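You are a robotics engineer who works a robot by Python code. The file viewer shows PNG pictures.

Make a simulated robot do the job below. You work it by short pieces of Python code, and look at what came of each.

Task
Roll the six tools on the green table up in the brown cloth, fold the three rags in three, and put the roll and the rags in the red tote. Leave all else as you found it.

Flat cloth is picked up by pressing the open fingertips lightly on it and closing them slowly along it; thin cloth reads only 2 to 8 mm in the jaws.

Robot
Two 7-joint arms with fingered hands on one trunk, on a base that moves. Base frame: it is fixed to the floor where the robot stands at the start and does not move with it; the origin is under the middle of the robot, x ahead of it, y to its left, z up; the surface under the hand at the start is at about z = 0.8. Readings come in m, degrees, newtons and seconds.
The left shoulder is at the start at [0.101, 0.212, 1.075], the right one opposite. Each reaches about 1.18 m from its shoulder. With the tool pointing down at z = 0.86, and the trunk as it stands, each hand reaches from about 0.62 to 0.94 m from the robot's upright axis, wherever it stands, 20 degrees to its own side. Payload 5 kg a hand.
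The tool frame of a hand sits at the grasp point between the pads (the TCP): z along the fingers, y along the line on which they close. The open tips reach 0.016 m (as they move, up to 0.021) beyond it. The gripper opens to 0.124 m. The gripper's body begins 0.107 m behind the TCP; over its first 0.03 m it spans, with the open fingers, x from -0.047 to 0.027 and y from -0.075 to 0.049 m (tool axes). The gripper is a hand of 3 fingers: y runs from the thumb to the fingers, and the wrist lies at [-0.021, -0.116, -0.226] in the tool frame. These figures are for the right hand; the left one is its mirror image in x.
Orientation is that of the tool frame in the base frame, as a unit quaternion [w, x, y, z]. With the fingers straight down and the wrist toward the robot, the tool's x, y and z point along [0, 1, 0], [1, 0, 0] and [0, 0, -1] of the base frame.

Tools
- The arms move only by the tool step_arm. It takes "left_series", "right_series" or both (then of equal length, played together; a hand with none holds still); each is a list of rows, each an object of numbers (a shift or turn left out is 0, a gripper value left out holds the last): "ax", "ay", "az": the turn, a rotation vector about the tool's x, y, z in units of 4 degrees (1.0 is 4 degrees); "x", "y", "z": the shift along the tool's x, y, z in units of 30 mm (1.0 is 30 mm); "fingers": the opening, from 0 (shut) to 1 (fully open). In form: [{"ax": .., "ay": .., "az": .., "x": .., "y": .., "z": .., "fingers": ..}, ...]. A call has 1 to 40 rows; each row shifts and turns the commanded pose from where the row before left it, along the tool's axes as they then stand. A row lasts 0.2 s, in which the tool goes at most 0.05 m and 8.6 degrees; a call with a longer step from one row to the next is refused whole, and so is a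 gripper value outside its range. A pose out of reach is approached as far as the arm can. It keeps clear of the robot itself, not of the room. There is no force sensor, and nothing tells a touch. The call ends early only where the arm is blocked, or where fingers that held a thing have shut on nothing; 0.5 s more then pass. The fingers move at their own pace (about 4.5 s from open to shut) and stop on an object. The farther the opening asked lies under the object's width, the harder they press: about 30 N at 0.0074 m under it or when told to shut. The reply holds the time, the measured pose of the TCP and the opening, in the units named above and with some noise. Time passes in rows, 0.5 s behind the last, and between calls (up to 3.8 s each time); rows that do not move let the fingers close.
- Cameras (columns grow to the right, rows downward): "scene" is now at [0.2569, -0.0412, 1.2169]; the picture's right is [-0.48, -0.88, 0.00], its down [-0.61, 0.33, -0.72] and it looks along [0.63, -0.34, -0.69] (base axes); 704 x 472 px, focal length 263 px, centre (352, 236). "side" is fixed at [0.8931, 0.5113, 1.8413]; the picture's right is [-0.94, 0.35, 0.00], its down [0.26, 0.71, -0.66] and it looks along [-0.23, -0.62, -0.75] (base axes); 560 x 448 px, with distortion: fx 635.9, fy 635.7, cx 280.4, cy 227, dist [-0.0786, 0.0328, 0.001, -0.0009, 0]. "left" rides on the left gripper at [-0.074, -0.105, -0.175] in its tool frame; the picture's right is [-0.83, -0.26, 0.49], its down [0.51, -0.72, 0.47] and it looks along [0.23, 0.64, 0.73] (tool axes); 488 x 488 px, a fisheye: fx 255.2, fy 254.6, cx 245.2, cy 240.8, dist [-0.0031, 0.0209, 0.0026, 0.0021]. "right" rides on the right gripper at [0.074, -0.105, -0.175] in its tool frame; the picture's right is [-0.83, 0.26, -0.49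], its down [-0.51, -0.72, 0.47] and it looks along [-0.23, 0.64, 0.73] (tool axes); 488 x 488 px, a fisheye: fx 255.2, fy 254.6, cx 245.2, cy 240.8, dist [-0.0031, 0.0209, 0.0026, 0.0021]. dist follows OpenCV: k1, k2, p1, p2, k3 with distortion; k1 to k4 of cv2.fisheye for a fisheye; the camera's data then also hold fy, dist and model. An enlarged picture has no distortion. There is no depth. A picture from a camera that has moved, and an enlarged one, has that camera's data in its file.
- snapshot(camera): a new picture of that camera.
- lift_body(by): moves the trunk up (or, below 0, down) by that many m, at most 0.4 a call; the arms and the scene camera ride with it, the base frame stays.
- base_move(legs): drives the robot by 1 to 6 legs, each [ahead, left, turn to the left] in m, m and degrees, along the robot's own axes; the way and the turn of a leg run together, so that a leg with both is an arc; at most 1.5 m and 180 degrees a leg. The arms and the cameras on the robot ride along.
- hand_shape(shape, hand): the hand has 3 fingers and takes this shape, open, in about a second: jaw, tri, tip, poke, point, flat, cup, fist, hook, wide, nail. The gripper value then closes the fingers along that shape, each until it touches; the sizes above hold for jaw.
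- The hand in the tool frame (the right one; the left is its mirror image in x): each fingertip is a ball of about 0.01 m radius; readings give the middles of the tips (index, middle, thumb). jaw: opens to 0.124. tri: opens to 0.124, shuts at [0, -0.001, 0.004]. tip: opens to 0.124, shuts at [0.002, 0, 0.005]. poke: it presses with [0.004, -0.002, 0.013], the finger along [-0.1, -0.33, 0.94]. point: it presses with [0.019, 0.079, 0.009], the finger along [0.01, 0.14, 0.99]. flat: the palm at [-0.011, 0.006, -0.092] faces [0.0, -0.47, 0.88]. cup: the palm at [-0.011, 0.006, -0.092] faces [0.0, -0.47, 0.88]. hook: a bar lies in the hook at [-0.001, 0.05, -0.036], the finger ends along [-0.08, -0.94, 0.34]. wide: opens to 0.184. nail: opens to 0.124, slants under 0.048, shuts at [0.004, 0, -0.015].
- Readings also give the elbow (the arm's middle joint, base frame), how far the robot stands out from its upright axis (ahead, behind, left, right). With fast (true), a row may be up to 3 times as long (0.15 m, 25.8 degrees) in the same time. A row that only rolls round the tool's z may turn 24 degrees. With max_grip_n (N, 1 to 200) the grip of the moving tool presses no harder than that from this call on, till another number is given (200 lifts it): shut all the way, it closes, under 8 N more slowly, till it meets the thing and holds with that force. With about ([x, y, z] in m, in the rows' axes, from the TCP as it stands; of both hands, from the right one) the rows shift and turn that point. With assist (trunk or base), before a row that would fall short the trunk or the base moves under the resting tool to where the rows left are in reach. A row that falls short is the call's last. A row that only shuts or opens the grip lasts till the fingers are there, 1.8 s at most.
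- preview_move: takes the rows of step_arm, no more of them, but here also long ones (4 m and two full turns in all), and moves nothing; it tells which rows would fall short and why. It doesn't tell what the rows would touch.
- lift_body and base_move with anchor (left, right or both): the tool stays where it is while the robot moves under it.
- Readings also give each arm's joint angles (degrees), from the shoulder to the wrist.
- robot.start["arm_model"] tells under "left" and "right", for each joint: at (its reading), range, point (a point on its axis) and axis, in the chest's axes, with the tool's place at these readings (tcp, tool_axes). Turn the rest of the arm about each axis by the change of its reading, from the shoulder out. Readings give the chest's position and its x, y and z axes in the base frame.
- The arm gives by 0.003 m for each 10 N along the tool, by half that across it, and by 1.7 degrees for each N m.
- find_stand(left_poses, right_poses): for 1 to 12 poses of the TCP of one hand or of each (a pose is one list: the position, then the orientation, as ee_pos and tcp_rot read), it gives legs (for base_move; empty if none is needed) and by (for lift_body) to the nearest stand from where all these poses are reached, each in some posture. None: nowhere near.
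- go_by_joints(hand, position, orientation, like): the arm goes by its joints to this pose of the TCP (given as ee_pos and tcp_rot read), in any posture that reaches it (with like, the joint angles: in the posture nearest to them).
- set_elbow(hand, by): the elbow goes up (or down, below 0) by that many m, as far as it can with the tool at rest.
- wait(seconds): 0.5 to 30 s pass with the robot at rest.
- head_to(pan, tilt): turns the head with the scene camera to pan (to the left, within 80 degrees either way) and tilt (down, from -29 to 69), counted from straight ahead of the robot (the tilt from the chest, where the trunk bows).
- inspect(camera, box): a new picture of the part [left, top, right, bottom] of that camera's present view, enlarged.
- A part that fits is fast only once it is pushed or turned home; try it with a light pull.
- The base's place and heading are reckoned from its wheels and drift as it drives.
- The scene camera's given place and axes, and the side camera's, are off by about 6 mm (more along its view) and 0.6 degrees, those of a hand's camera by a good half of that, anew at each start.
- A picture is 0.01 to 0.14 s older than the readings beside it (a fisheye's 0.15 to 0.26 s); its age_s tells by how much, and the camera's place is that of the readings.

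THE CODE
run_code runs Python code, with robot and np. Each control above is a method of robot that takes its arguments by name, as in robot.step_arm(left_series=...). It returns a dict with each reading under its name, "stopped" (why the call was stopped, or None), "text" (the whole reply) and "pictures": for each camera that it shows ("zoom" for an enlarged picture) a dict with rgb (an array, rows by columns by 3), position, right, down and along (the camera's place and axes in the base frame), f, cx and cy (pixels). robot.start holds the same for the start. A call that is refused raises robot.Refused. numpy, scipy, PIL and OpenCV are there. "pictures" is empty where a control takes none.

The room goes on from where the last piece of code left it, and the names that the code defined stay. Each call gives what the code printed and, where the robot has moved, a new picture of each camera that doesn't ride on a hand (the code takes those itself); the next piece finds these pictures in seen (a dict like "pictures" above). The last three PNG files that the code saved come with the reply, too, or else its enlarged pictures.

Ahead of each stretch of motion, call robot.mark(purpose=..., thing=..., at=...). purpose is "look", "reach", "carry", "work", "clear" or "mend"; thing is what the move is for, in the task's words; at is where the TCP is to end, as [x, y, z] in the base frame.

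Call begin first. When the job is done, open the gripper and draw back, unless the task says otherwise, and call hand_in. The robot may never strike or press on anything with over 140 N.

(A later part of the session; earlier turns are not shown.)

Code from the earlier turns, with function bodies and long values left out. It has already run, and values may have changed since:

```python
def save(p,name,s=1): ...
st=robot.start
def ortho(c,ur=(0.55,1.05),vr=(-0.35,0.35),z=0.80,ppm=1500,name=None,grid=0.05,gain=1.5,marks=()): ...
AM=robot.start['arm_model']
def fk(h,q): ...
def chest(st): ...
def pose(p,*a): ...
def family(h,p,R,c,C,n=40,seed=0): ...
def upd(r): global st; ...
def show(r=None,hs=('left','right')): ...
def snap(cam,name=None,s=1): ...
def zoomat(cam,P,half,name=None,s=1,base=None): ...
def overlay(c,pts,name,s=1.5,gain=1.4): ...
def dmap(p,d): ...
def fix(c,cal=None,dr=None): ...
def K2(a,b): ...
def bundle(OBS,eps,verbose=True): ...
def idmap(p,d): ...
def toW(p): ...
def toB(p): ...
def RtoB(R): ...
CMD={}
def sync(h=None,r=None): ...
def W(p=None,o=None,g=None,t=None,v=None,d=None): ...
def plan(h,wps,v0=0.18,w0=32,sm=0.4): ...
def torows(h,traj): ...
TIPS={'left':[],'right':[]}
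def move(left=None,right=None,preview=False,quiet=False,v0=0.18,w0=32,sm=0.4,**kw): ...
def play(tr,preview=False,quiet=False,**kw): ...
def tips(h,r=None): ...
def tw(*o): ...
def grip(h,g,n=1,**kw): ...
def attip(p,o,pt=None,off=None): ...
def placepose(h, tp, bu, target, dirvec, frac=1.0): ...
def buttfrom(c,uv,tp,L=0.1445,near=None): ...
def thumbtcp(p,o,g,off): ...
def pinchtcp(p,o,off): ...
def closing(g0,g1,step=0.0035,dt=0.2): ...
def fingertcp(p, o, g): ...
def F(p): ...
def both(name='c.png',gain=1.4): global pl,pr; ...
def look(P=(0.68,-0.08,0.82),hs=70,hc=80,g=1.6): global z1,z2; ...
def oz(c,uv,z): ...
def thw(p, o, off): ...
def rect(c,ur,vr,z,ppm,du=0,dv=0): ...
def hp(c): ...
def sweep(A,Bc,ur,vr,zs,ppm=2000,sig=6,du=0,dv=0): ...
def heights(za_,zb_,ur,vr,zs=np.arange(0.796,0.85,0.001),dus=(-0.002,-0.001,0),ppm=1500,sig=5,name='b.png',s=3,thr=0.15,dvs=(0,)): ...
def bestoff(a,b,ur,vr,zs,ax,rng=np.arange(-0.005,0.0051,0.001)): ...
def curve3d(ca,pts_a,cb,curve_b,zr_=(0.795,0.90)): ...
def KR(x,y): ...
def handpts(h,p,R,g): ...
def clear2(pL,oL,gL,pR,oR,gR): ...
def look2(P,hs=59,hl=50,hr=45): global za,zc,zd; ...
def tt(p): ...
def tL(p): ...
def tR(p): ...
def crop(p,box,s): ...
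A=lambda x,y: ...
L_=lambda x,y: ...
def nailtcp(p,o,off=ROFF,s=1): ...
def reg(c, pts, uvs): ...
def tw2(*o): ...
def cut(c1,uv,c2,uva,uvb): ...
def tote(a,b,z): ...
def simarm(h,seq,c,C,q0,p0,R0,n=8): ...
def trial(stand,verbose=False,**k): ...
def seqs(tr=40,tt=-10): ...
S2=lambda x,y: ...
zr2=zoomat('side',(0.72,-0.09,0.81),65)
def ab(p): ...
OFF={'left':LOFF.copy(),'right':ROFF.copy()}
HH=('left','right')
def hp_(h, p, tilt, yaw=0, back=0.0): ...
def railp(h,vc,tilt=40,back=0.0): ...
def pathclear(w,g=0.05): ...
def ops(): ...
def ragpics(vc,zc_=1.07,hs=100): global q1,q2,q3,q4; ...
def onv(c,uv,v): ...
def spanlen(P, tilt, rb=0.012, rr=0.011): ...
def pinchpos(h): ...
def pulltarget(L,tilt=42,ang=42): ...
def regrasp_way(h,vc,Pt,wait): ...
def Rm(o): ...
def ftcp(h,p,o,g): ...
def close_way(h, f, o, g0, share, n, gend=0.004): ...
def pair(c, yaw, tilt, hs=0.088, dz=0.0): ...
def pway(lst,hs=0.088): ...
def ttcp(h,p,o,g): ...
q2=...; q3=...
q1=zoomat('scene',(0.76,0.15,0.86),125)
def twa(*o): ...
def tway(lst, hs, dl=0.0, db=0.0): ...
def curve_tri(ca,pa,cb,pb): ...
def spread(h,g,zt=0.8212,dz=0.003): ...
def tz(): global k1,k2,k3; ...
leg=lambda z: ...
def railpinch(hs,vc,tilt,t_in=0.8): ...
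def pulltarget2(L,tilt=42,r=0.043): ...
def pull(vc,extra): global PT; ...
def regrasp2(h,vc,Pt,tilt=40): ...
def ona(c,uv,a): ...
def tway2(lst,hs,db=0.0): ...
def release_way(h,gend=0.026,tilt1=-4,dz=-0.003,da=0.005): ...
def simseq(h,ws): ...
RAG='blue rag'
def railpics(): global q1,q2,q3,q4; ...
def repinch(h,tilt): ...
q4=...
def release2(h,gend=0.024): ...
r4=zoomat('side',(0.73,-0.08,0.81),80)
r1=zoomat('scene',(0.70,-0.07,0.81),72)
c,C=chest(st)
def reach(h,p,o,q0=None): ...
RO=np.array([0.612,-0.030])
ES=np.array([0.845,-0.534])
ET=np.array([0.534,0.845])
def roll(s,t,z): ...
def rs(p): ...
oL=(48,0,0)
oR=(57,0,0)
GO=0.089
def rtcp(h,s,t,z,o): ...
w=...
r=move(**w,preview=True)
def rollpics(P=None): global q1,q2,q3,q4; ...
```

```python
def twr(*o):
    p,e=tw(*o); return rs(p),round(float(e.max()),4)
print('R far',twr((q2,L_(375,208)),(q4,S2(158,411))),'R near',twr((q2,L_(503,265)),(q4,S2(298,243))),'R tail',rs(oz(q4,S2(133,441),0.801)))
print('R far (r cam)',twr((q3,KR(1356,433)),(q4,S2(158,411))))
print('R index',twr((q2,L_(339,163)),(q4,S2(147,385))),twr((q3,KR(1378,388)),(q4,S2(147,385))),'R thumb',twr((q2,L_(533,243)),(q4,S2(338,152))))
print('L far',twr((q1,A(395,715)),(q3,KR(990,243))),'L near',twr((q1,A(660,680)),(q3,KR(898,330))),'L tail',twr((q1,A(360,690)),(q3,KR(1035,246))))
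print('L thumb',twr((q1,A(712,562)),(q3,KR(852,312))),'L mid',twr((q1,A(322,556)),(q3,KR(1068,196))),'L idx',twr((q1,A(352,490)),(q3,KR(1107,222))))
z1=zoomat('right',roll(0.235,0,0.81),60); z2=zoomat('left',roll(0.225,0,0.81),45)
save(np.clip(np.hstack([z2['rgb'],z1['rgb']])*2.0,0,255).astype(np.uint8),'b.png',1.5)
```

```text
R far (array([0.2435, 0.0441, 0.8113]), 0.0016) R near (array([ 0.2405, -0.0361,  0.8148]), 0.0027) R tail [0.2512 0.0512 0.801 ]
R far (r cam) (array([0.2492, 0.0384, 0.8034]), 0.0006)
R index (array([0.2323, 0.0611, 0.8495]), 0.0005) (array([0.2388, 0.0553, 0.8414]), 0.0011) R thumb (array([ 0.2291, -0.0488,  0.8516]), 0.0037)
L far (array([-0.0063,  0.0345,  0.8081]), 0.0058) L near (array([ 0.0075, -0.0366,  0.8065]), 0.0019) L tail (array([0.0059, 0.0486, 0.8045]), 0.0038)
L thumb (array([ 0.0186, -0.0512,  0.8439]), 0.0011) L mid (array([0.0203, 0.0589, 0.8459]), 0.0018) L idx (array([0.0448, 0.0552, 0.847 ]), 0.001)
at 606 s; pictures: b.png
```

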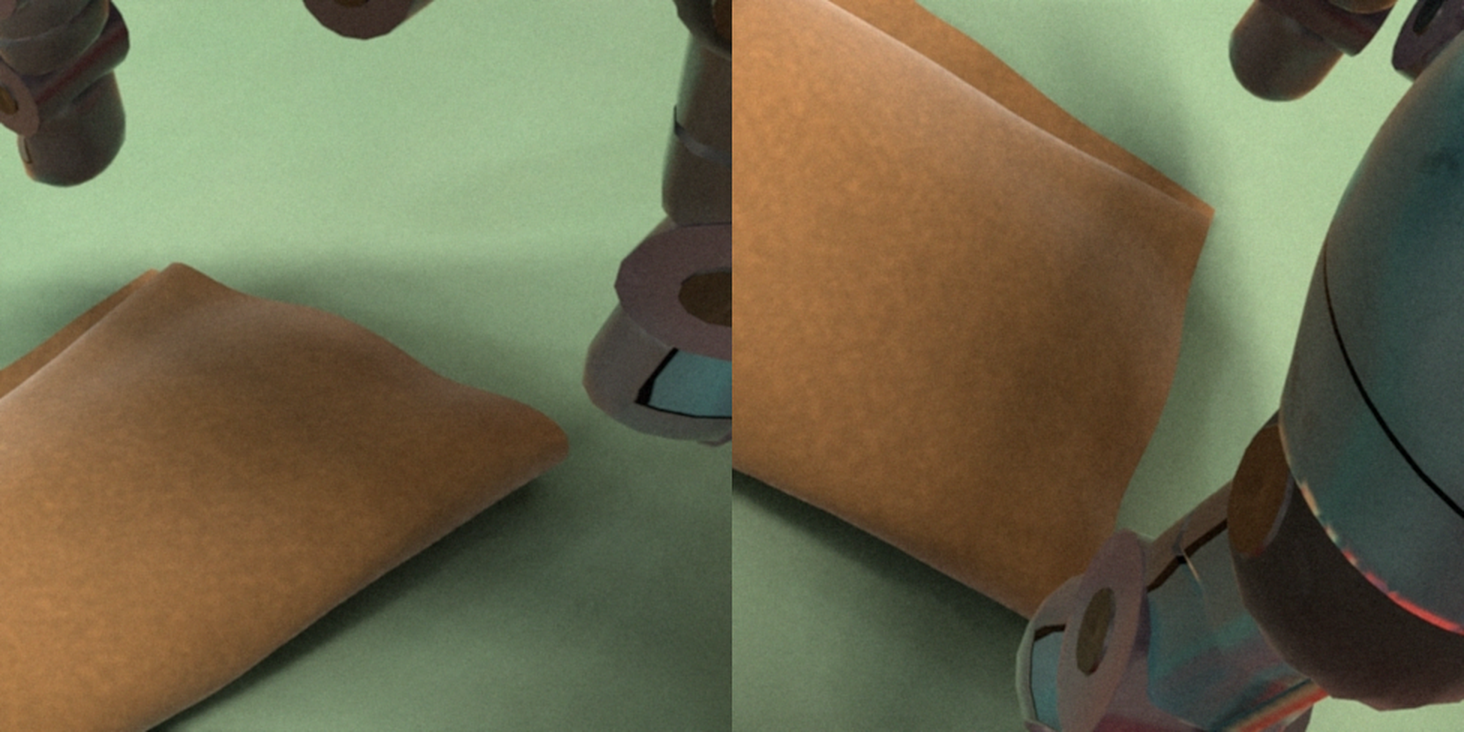

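```python
SS={'left':0.032,'right':0.233}; TT={'left':0.005,'right':-0.001}; OO={'left':oL,'right':oR}; ZG={'left':0.8135,'right':0.8135}
w={h:[W(rtcp(h,SS[h],TT[h],0.825,OO[h]),t=0.5),W(rtcp(h,SS[h],TT[h],ZG[h],OO[h]),t=0.6)] for h in HH}
move(**w)
for h in HH: print(h,[rs(p) for p in tips(h)+OFF[h]],st[h+'_fingertips'])
def endpics():
    global q1,q2,q3,q4
    pL=pinchpos('left'); pR=pinchpos('right')
    q1=zoomat('scene',pL+[0.02,-0.012,0.005],55); save(np.clip(q1['rgb']*2.4,0,255).astype(np.uint8),'a.png',1.6)
    q2=zoomat('left',0.75*pR+0.25*pL,100); q3=zoomat('right',0.75*pL+0.25*pR,100)
    save(np.clip(np.hstack([q2['rgb'],q3['rgb']])*1.8,0,255).astype(np.uint8),'b.png',1.5)
    q4=zoomat('side',0.8*pR+0.2*pL,60); save(np.clip(q4['rgb']*1.7,0,255).astype(np.uint8),'c.png',2)
endpics()
```

```text
left err mm [ 1.4 -0.3 -1. ] deg [-0.1  0.1  0. ]
right err mm [-1.2  0.4 -0.5] deg [0.  0.  0.2]
left tcp [ 0.6402 -0.0414  0.8165] y [0.67 0.74 0.  ] z [ 0.  0. -1.] open 0.0878 q [143.7, 8.9, -110.9, 110.3, 89.1, -103.0, 162.4] elbow [0.678 0.277 1.204]
right tcp [ 0.8084 -0.1614  0.818 ] y [0.55 0.84 0.  ] z [ 0.  0. -1.] open 0.0914 q [115.4, 44.5, -77.2, 89.2, 102.0, -63.2, -34.6] elbow [ 0.352 -0.432  1.012]
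t 608.0 base [0.1217, 0.1733, -34.0] chest [0.1926, 0.128, 1.0877] []
left [array([0.0512, 0.0571, 0.8117]), array([0.0272, 0.0619, 0.811 ]), array([ 0.0235, -0.0484,  0.8126])] [[-0.0089, 0.0539, 0.0049], [0.0156, 0.0545, 0.0056], [0.0006, -0.0548, 0.0038]]
right [array([0.2343, 0.0522, 0.812 ]), array([ 0.2471, -0.0061,  0.8746]), array([ 0.2328, -0.0562,  0.8127])] [[0.0002, 0.0536, 0.005], [-0.0135, -0.0046, -0.0576], [0.0, -0.0549, 0.0043]]
at 608 s; pictures: scene, side, a.png, b.png, c.png
```

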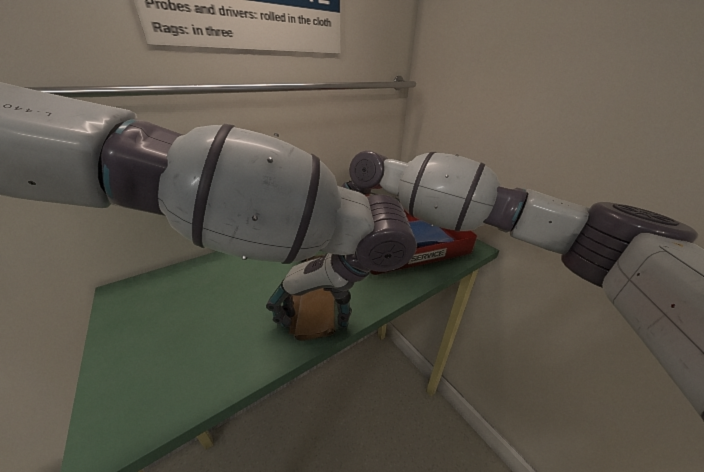

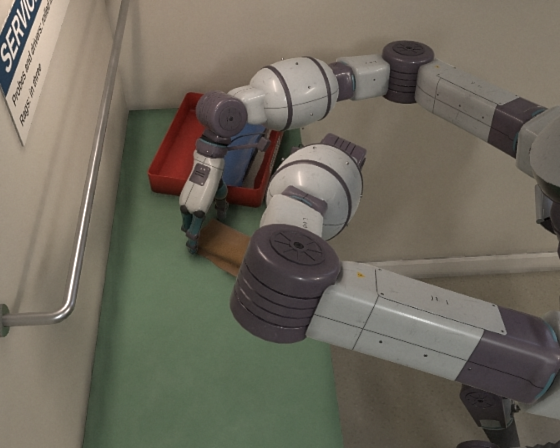

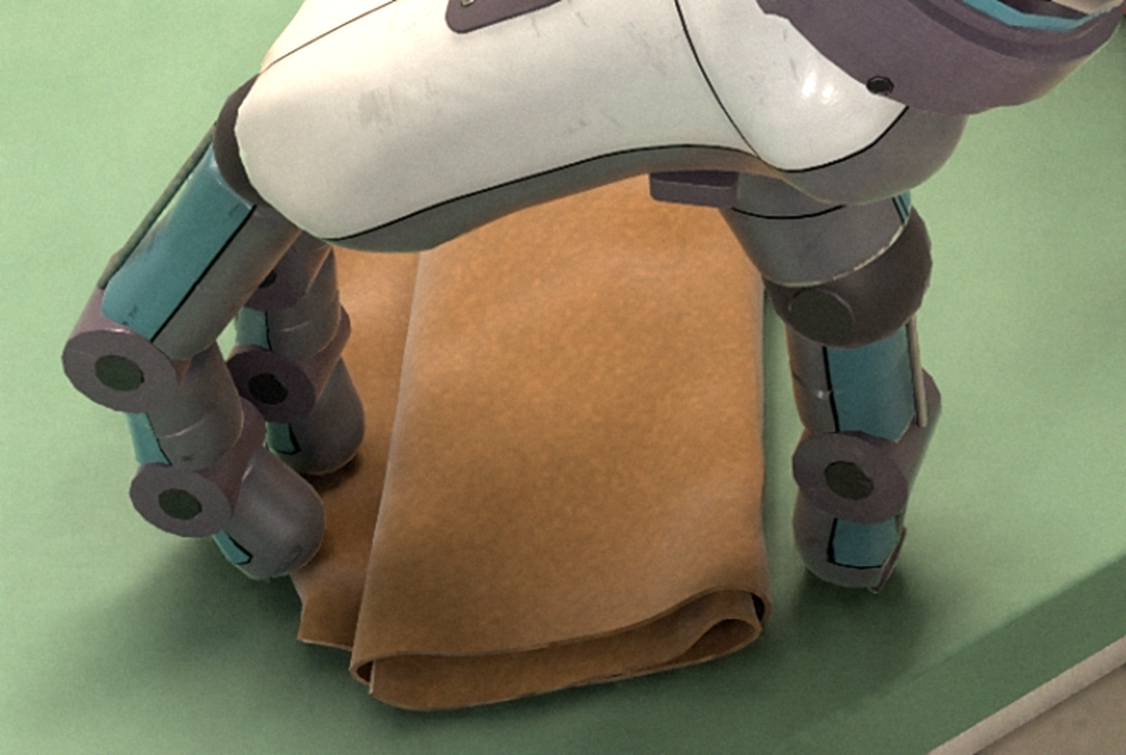

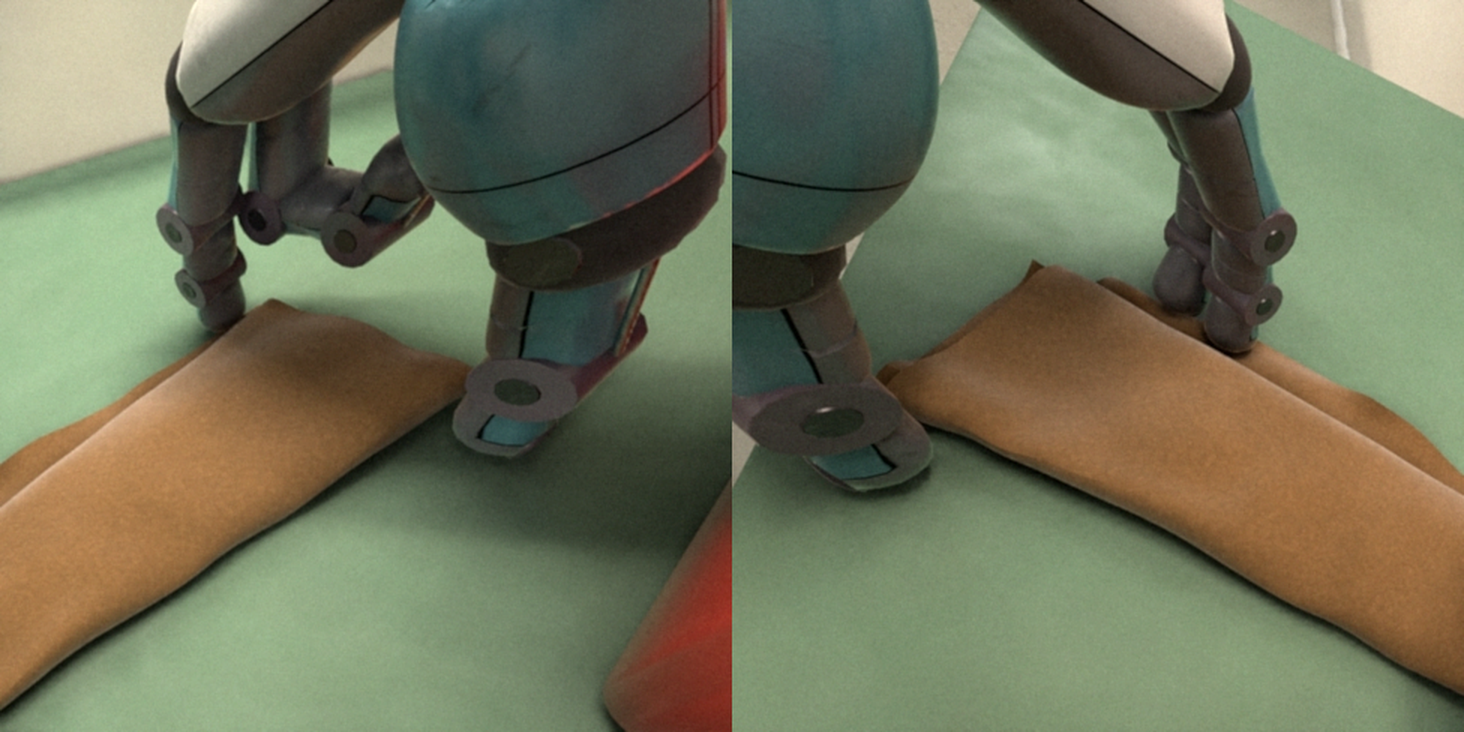

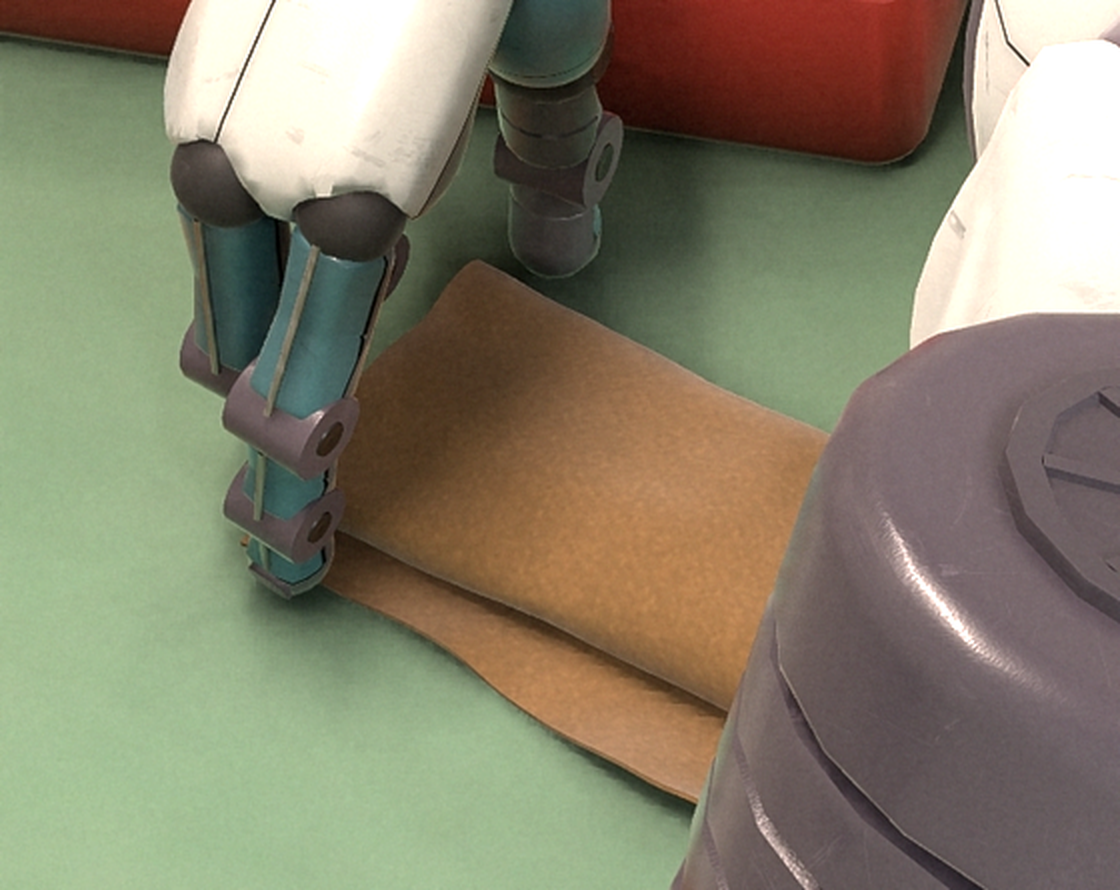

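```python
ZG={'left':0.8117,'right':0.8117}
w={h:[W(rtcp(h,SS[h],TT[h],ZG[h],OO[h]),t=0.4),W(t=0.2)]+[W(g=g,t=0.2) for g in np.arange(0.084,0.05,-0.0045)] for h in HH}
move(**w,max_grip_n=8,sm=0.2)
for h in HH: print(h,[rs(p) for p in tips(h)+OFF[h]],st[h+'_fingertips'])
endpics()
```

```text
left err mm [ 1.1 -0.4  0.4] deg [-0.1  0.1  0. ]
right err mm [-1.4  0.5  0. ] deg [0.  0.  0.2]
left tcp [ 0.6399 -0.0415  0.8161] y [0.67 0.74 0.  ] z [ 0.  0. -1.] open 0.0522 q [144.3, 8.7, -111.4, 110.4, 89.5, -102.5, 162.4] elbow [0.677 0.276 1.207]
right tcp [ 0.8081 -0.1612  0.8167] y [0.55 0.84 0.  ] z [ 0.  0. -1.] open 0.0406 q [115.4, 44.5, -77.2, 89.3, 102.0, -63.2, -34.6] elbow [ 0.352 -0.432  1.011]
t 613.9 base [0.1217, 0.1733, -34.0] chest [0.1926, 0.1281, 1.0871] []
left [array([0.0472, 0.0385, 0.8114]), array([0.0251, 0.0432, 0.8114]), array([ 0.0266, -0.0302,  0.8132])] [[-0.0083, 0.0351, 0.0048], [0.0143, 0.036, 0.0048], [0.0004, -0.0361, 0.0028]]
right [array([0.2327, 0.0274, 0.8107]), array([ 0.2464, -0.0056,  0.8823]), array([ 0.2321, -0.0293,  0.812 ])] [[0.0011, 0.0288, 0.005], [-0.0131, -0.004, -0.0666], [0.0008, -0.028, 0.0037]]
at 614 s; pictures: scene, side, a.png, b.png, c.png
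```

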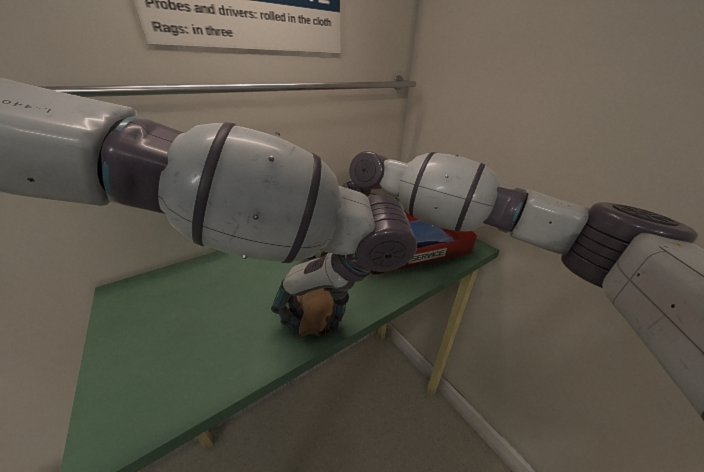

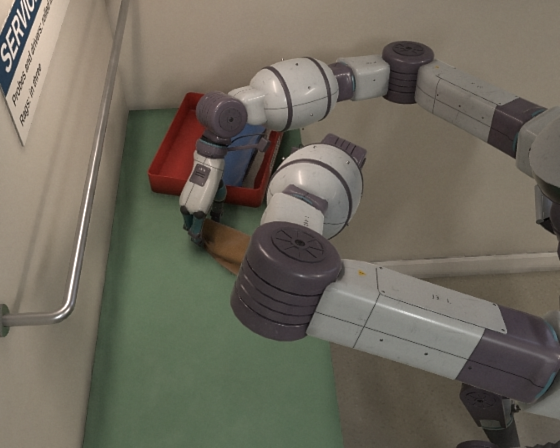

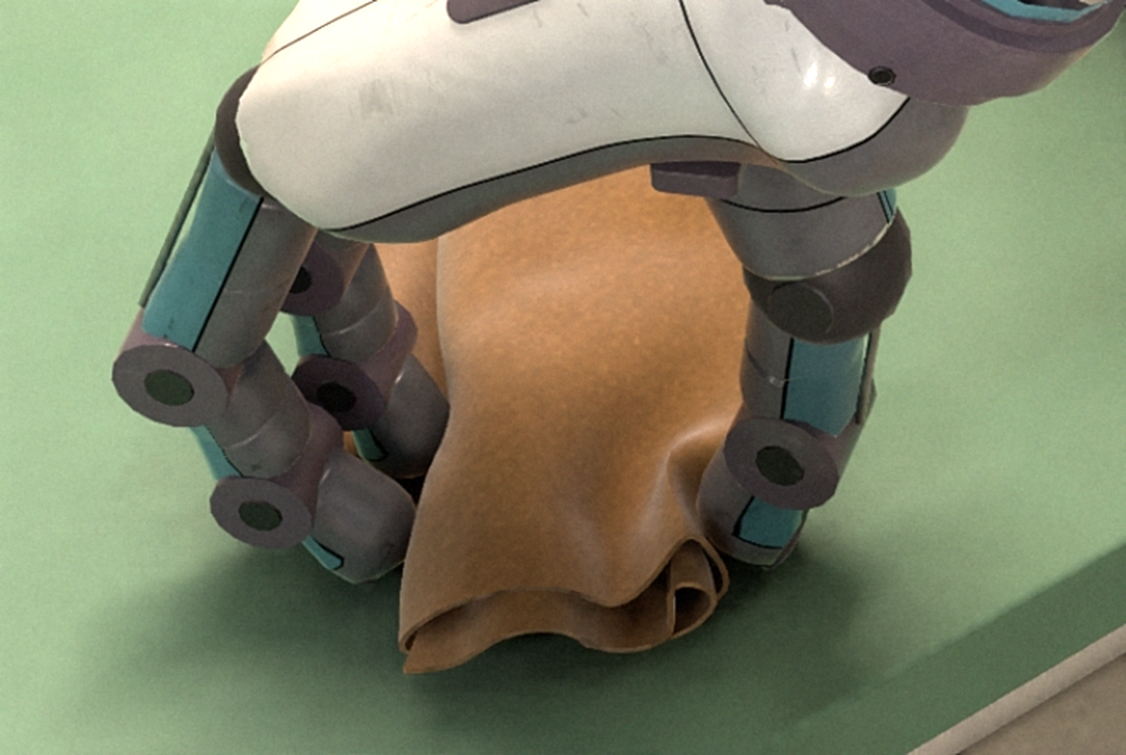

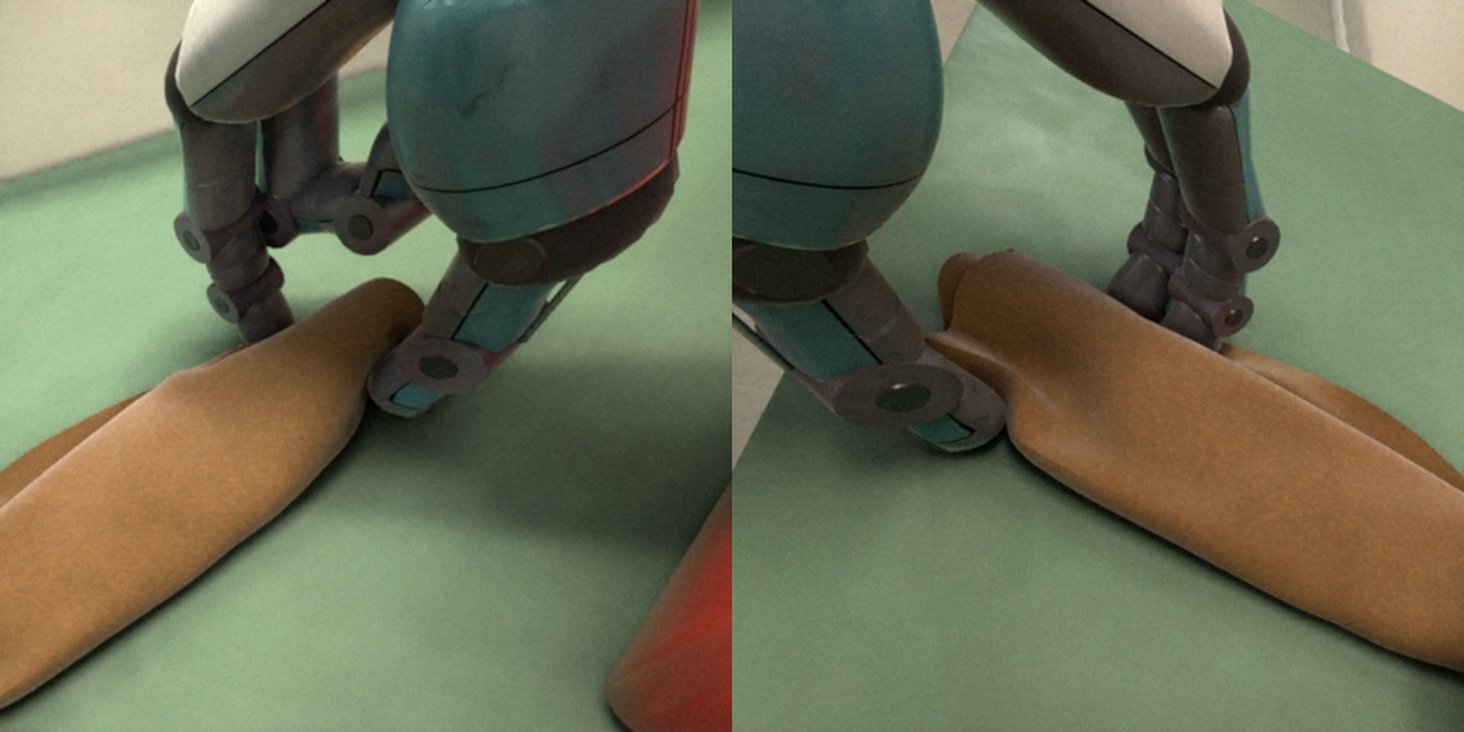

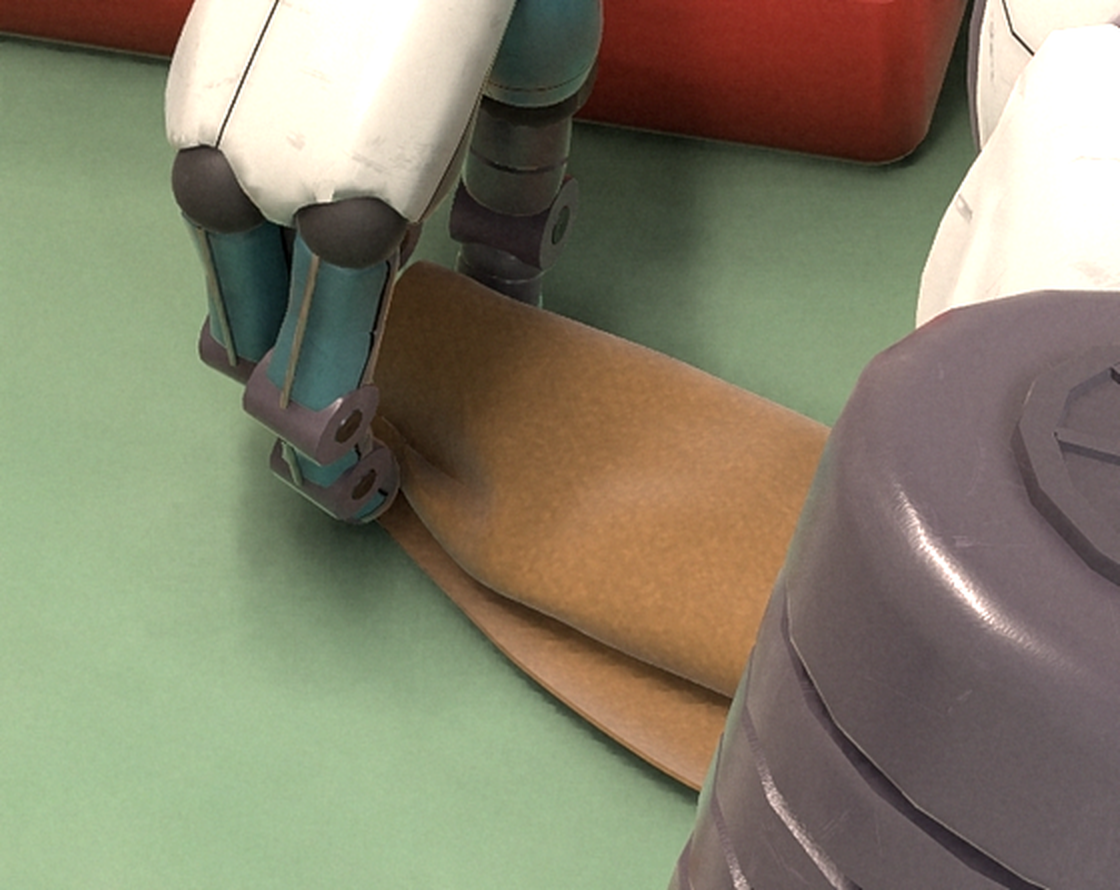

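```python
w={'left':[W(g=g,t=0.2) for g in np.arange(0.048,0.011,-0.0045)]+[W(g=0.0,t=1.2)],
   'right':[W(g=g,t=0.2) for g in np.linspace(0.049,0.02,9)]+[W(g=0.0,t=1.2)]}
move(**w,max_grip_n=6,sm=0.2)
for h in HH: print(h,[rs(p) for p in tips(h)+OFF[h]],st[h+'_fingertips'])
endpics()
```

```text
left err mm [ 1.2 -0.6 -0.1] deg [-0.1  0.1  0. ]
right err mm [-1.6  0.7  0. ] deg [0.  0.  0.3]
left tcp [ 0.64   -0.0417  0.8156] y [0.67 0.74 0.  ] z [ 0.  0. -1.] open 0.0154 q [144.3, 8.7, -111.4, 110.4, 89.5, -102.4, 162.4] elbow [0.677 0.276 1.207]
right tcp [ 0.808  -0.1611  0.8167] y [0.55 0.84 0.  ] z [ 0.  0. -1.] open 0.0273 q [115.4, 44.5, -77.2, 89.3, 101.9, -63.2, -34.5] elbow [ 0.351 -0.433  1.011]
t 619.1 base [0.1217, 0.1733, -34.0] chest [0.1926, 0.1281, 1.0871] []
left [array([0.0436, 0.0183, 0.8119]), array([0.0212, 0.025 , 0.812 ]), array([ 0.0315, -0.0084,  0.814 ])] [[-0.008, 0.0147, 0.0037], [0.0153, 0.0175, 0.0036], [-0.0006, -0.0137, 0.0016]]
right [array([0.2321, 0.0186, 0.8118]), array([ 0.245 , -0.0043,  0.8867]), array([ 0.2321, -0.0211,  0.8125])] [[0.0014, 0.0199, 0.0039], [-0.0119, -0.0028, -0.071], [0.0007, -0.0198, 0.0032]]
at 619 s; pictures: scene, side, a.png, b.png, c.png
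```

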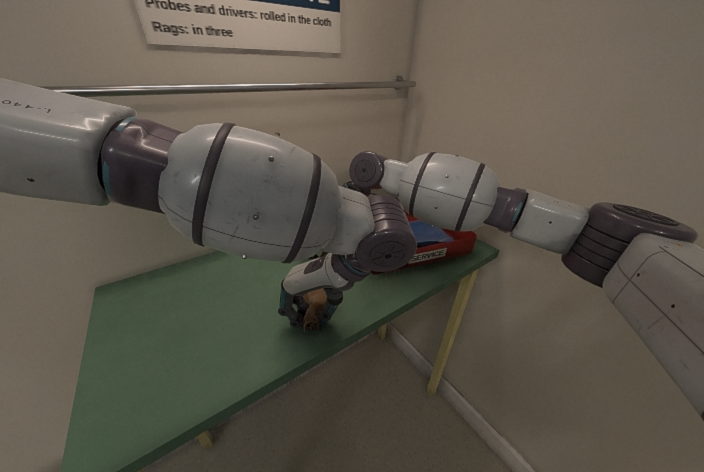

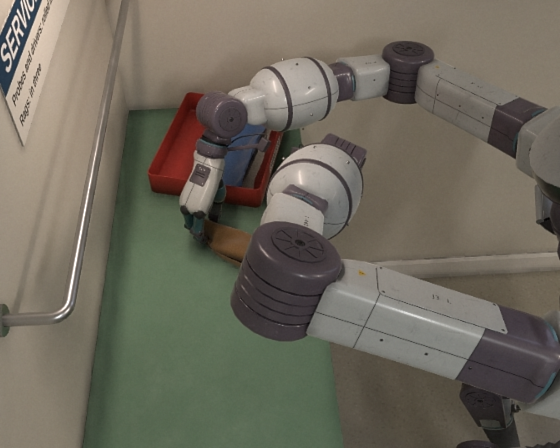

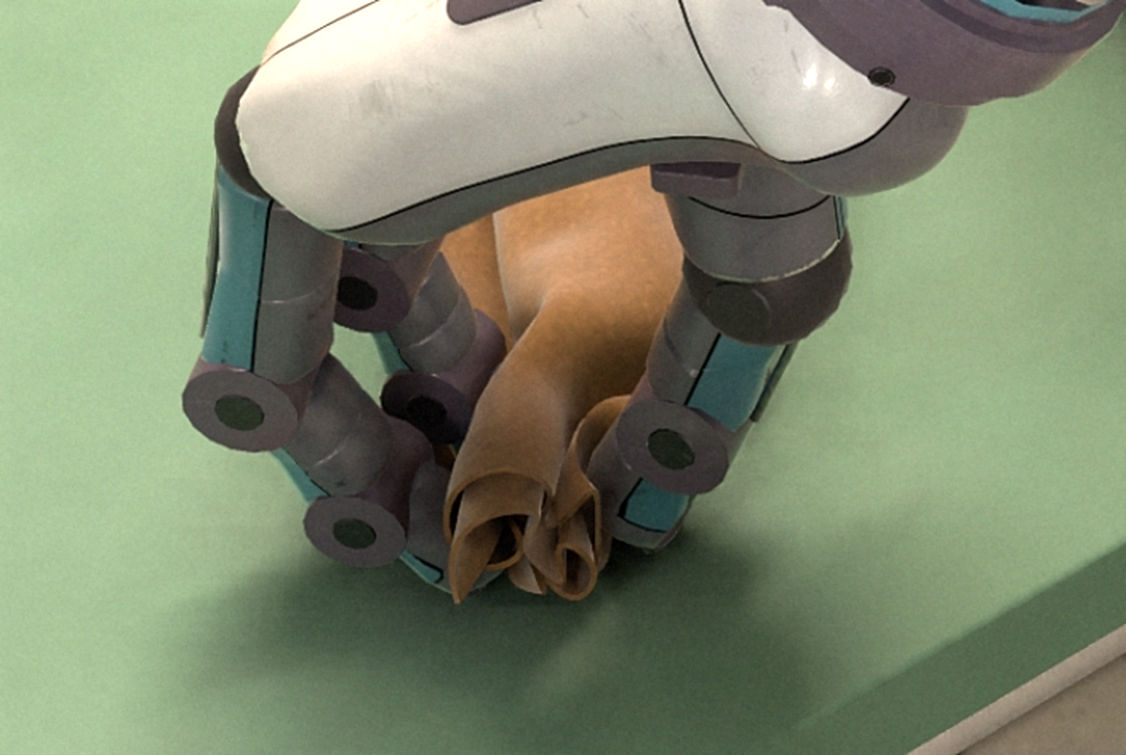

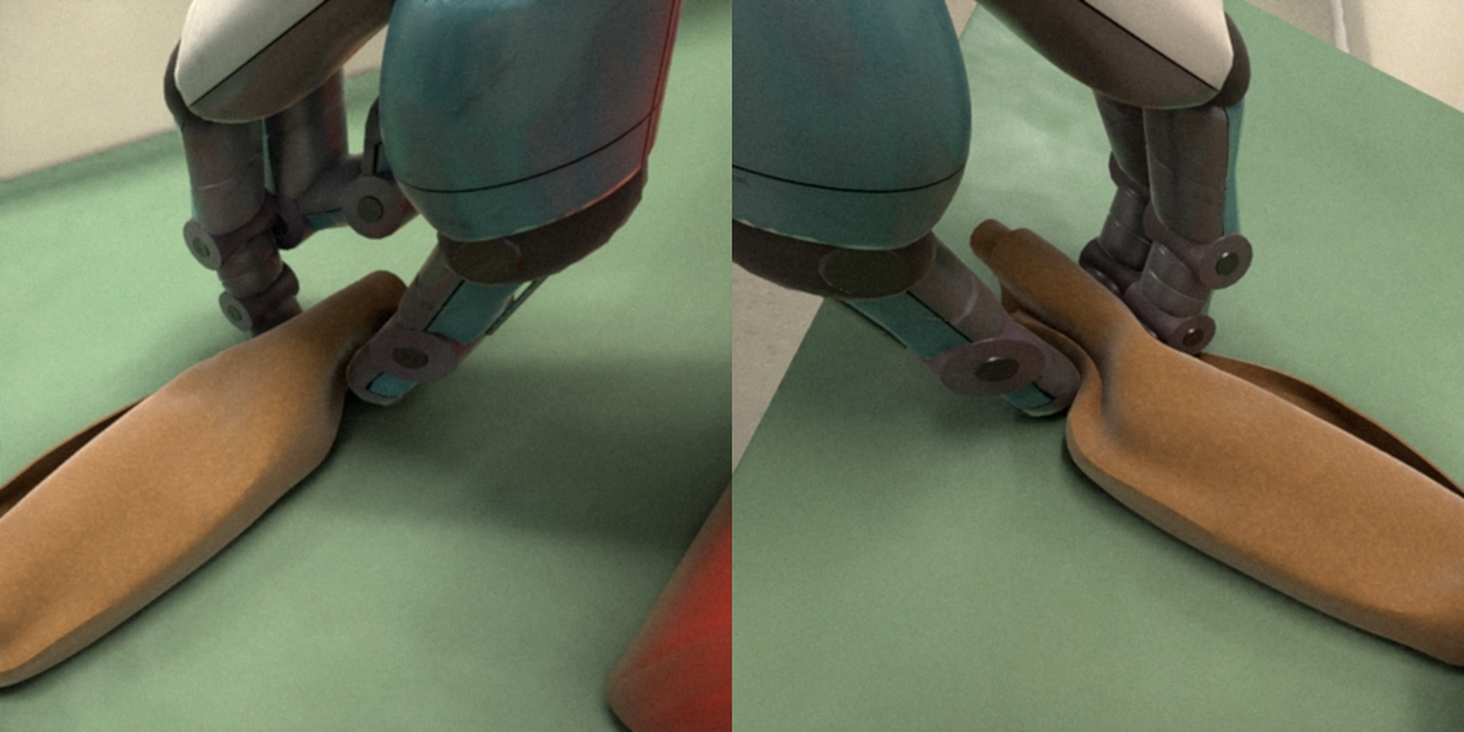

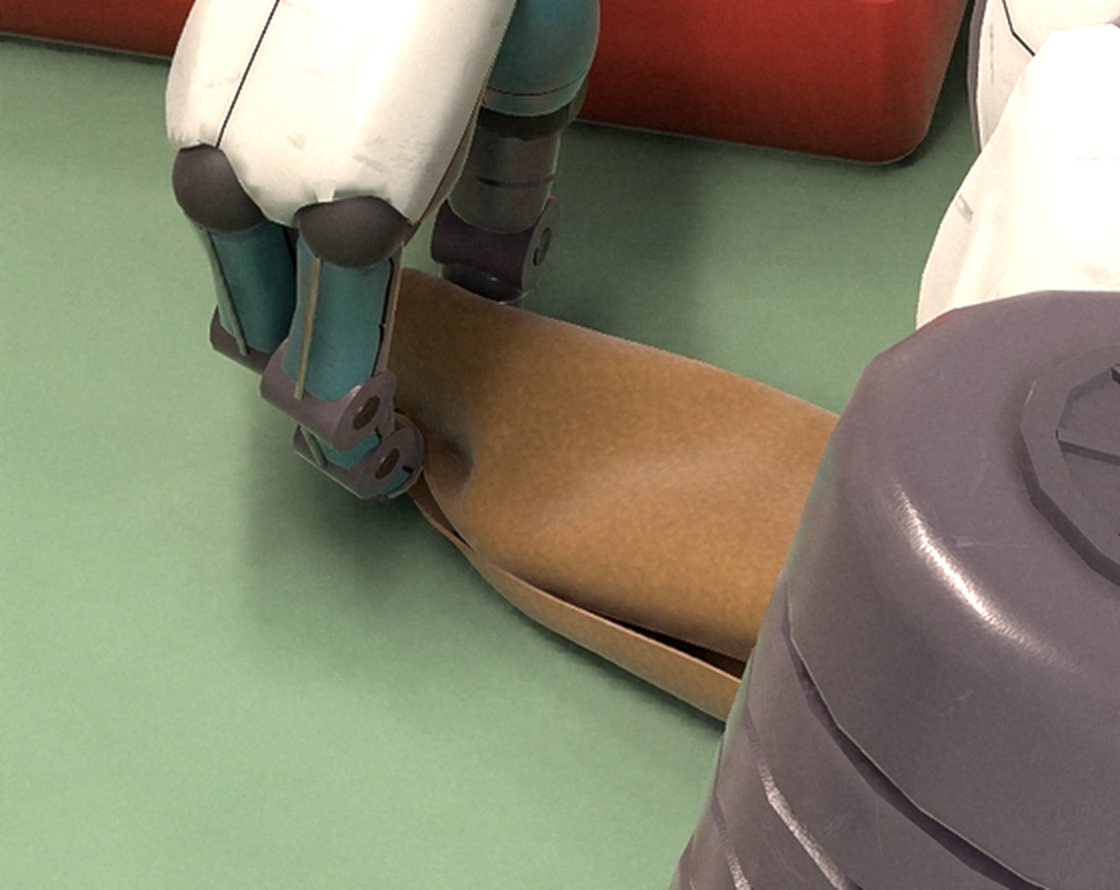

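```python
robot.mark(purpose='carry',thing='roll of tools in the brown cloth',at=F(tote(0.08,0.1,0.85)))
w={'left':[W(rtcp('left',SS['left']+0.002,TT['left'],0.845,oL),g=0.0,t=1.4)],'right':[W(rtcp('right',SS['right']-0.002,TT['right'],0.845,oR),g=0.0,t=1.4)]}
move(**w,max_grip_n=6)
for h in HH: print(h,[rs(p) for p in tips(h)+OFF[h]],st[h+'_fingertips'])
endpics()
```

```text
STOPPED: stopped in row 9 (right hand): the held thing left the tool; the commanded pose is now the measured one
left err mm [ 1.2 -0.2 -0.4] deg [-0.1  0.1  0. ]
right err mm [-1.5  0.  -1.3] deg [0.  0.  0.2]
!! t: 621.4
left_ee_pos: [0.6028, -0.224, 0.8486]
left_tcp_rot: [0.0, 0.49, 0.872, 0.001]
left_opening: 0.0091
left_shape: jaw
left_fingertips: [[-0.0084, 0.0132, 0.0051], [0.0148, 0.0134, 0.0046], [0.0003, -0.0132, 0.0029]]
left_joint angles: [146.3, 9.5, -109.1, 110.3, 91.5, -104.3, 160.9]
left_elbow: [0.7271, 0.079, 1.2229]
right_ee_pos: [0.7269, -0.3843, 0.8487]
right_tcp_rot: [0.0, 0.421, 0.907, 0.0]
right_opening: 0.0077
right_shape: tip
right_fingertips: [[0.0024, 0.0133, 0.0054], [-0.0128, -0.0046, -0.0596], [0.0006, -0.0116, 0.0032]]
right_joint angles: [117.9, 44.7, -76.9, 89.8, 103.1, -65.0, -33.3]
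right_elbow: [0.2141, -0.517, 1.026]
left joints allow a turn about the tool's z of: [320.0, -40.0]
right joints allow a turn about the tool's z of: [50.0, -140.0]
trunk travel left (down, up): [-0.263, 0.301]
robot x, y, heading: [0.1217, 0.1733, -34.0]
stands out: [0.87, 0.3, 0.34, 0.61]
chest position: [0.193, 0.128, 1.0864]
chest axes: [[0.6649, -0.447, -0.5984], [0.5579, 0.8299, 0.0], [0.4966, -0.3338, 0.8012]]
head pan, tilt: [-17.0, 33.0]
stopped in row 9 (right hand): the held thing left the tool; the commanded pose is now the measured one
left tcp [ 0.6417 -0.0425  0.8486] y [0.67 0.74 0.  ] z [ 0.  0. -1.] open 0.0091 q [146.3, 9.5, -109.1, 110.3, 91.5, -104.3, 160.9] elbow [0.674 0.283 1.223]
right tcp [ 0.8064 -0.1606  0.8487] y [0.55 0.84 0.  ] z [ 0.  0. -1.] open 0.0077 q [117.9, 44.7, -76.9, 89.8, 103.1, -65.0, -33.3] elbow [ 0.353 -0.434  1.026]
t 621.4 base [0.1217, 0.1733, -34.0] chest [0.193, 0.128, 1.0864] []
left [array([0.0456, 0.017 , 0.8435]), array([0.0228, 0.0211, 0.844 ]), array([ 0.0326, -0.0075,  0.8457])] [[-0.0084, 0.0132, 0.0051], [0.0148, 0.0134, 0.0046], [0.0003, -0.0132, 0.0029]]
right [array([0.2294, 0.0116, 0.8423]), array([ 0.2443, -0.0066,  0.9073]), array([ 0.2308, -0.0134,  0.8445])] [[0.0024, 0.0133, 0.0054], [-0.0128, -0.0046, -0.0596], [0.0006, -0.0116, 0.0032]]
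at 621 s; pictures: scene, side, a.png, b.png, c.png
```

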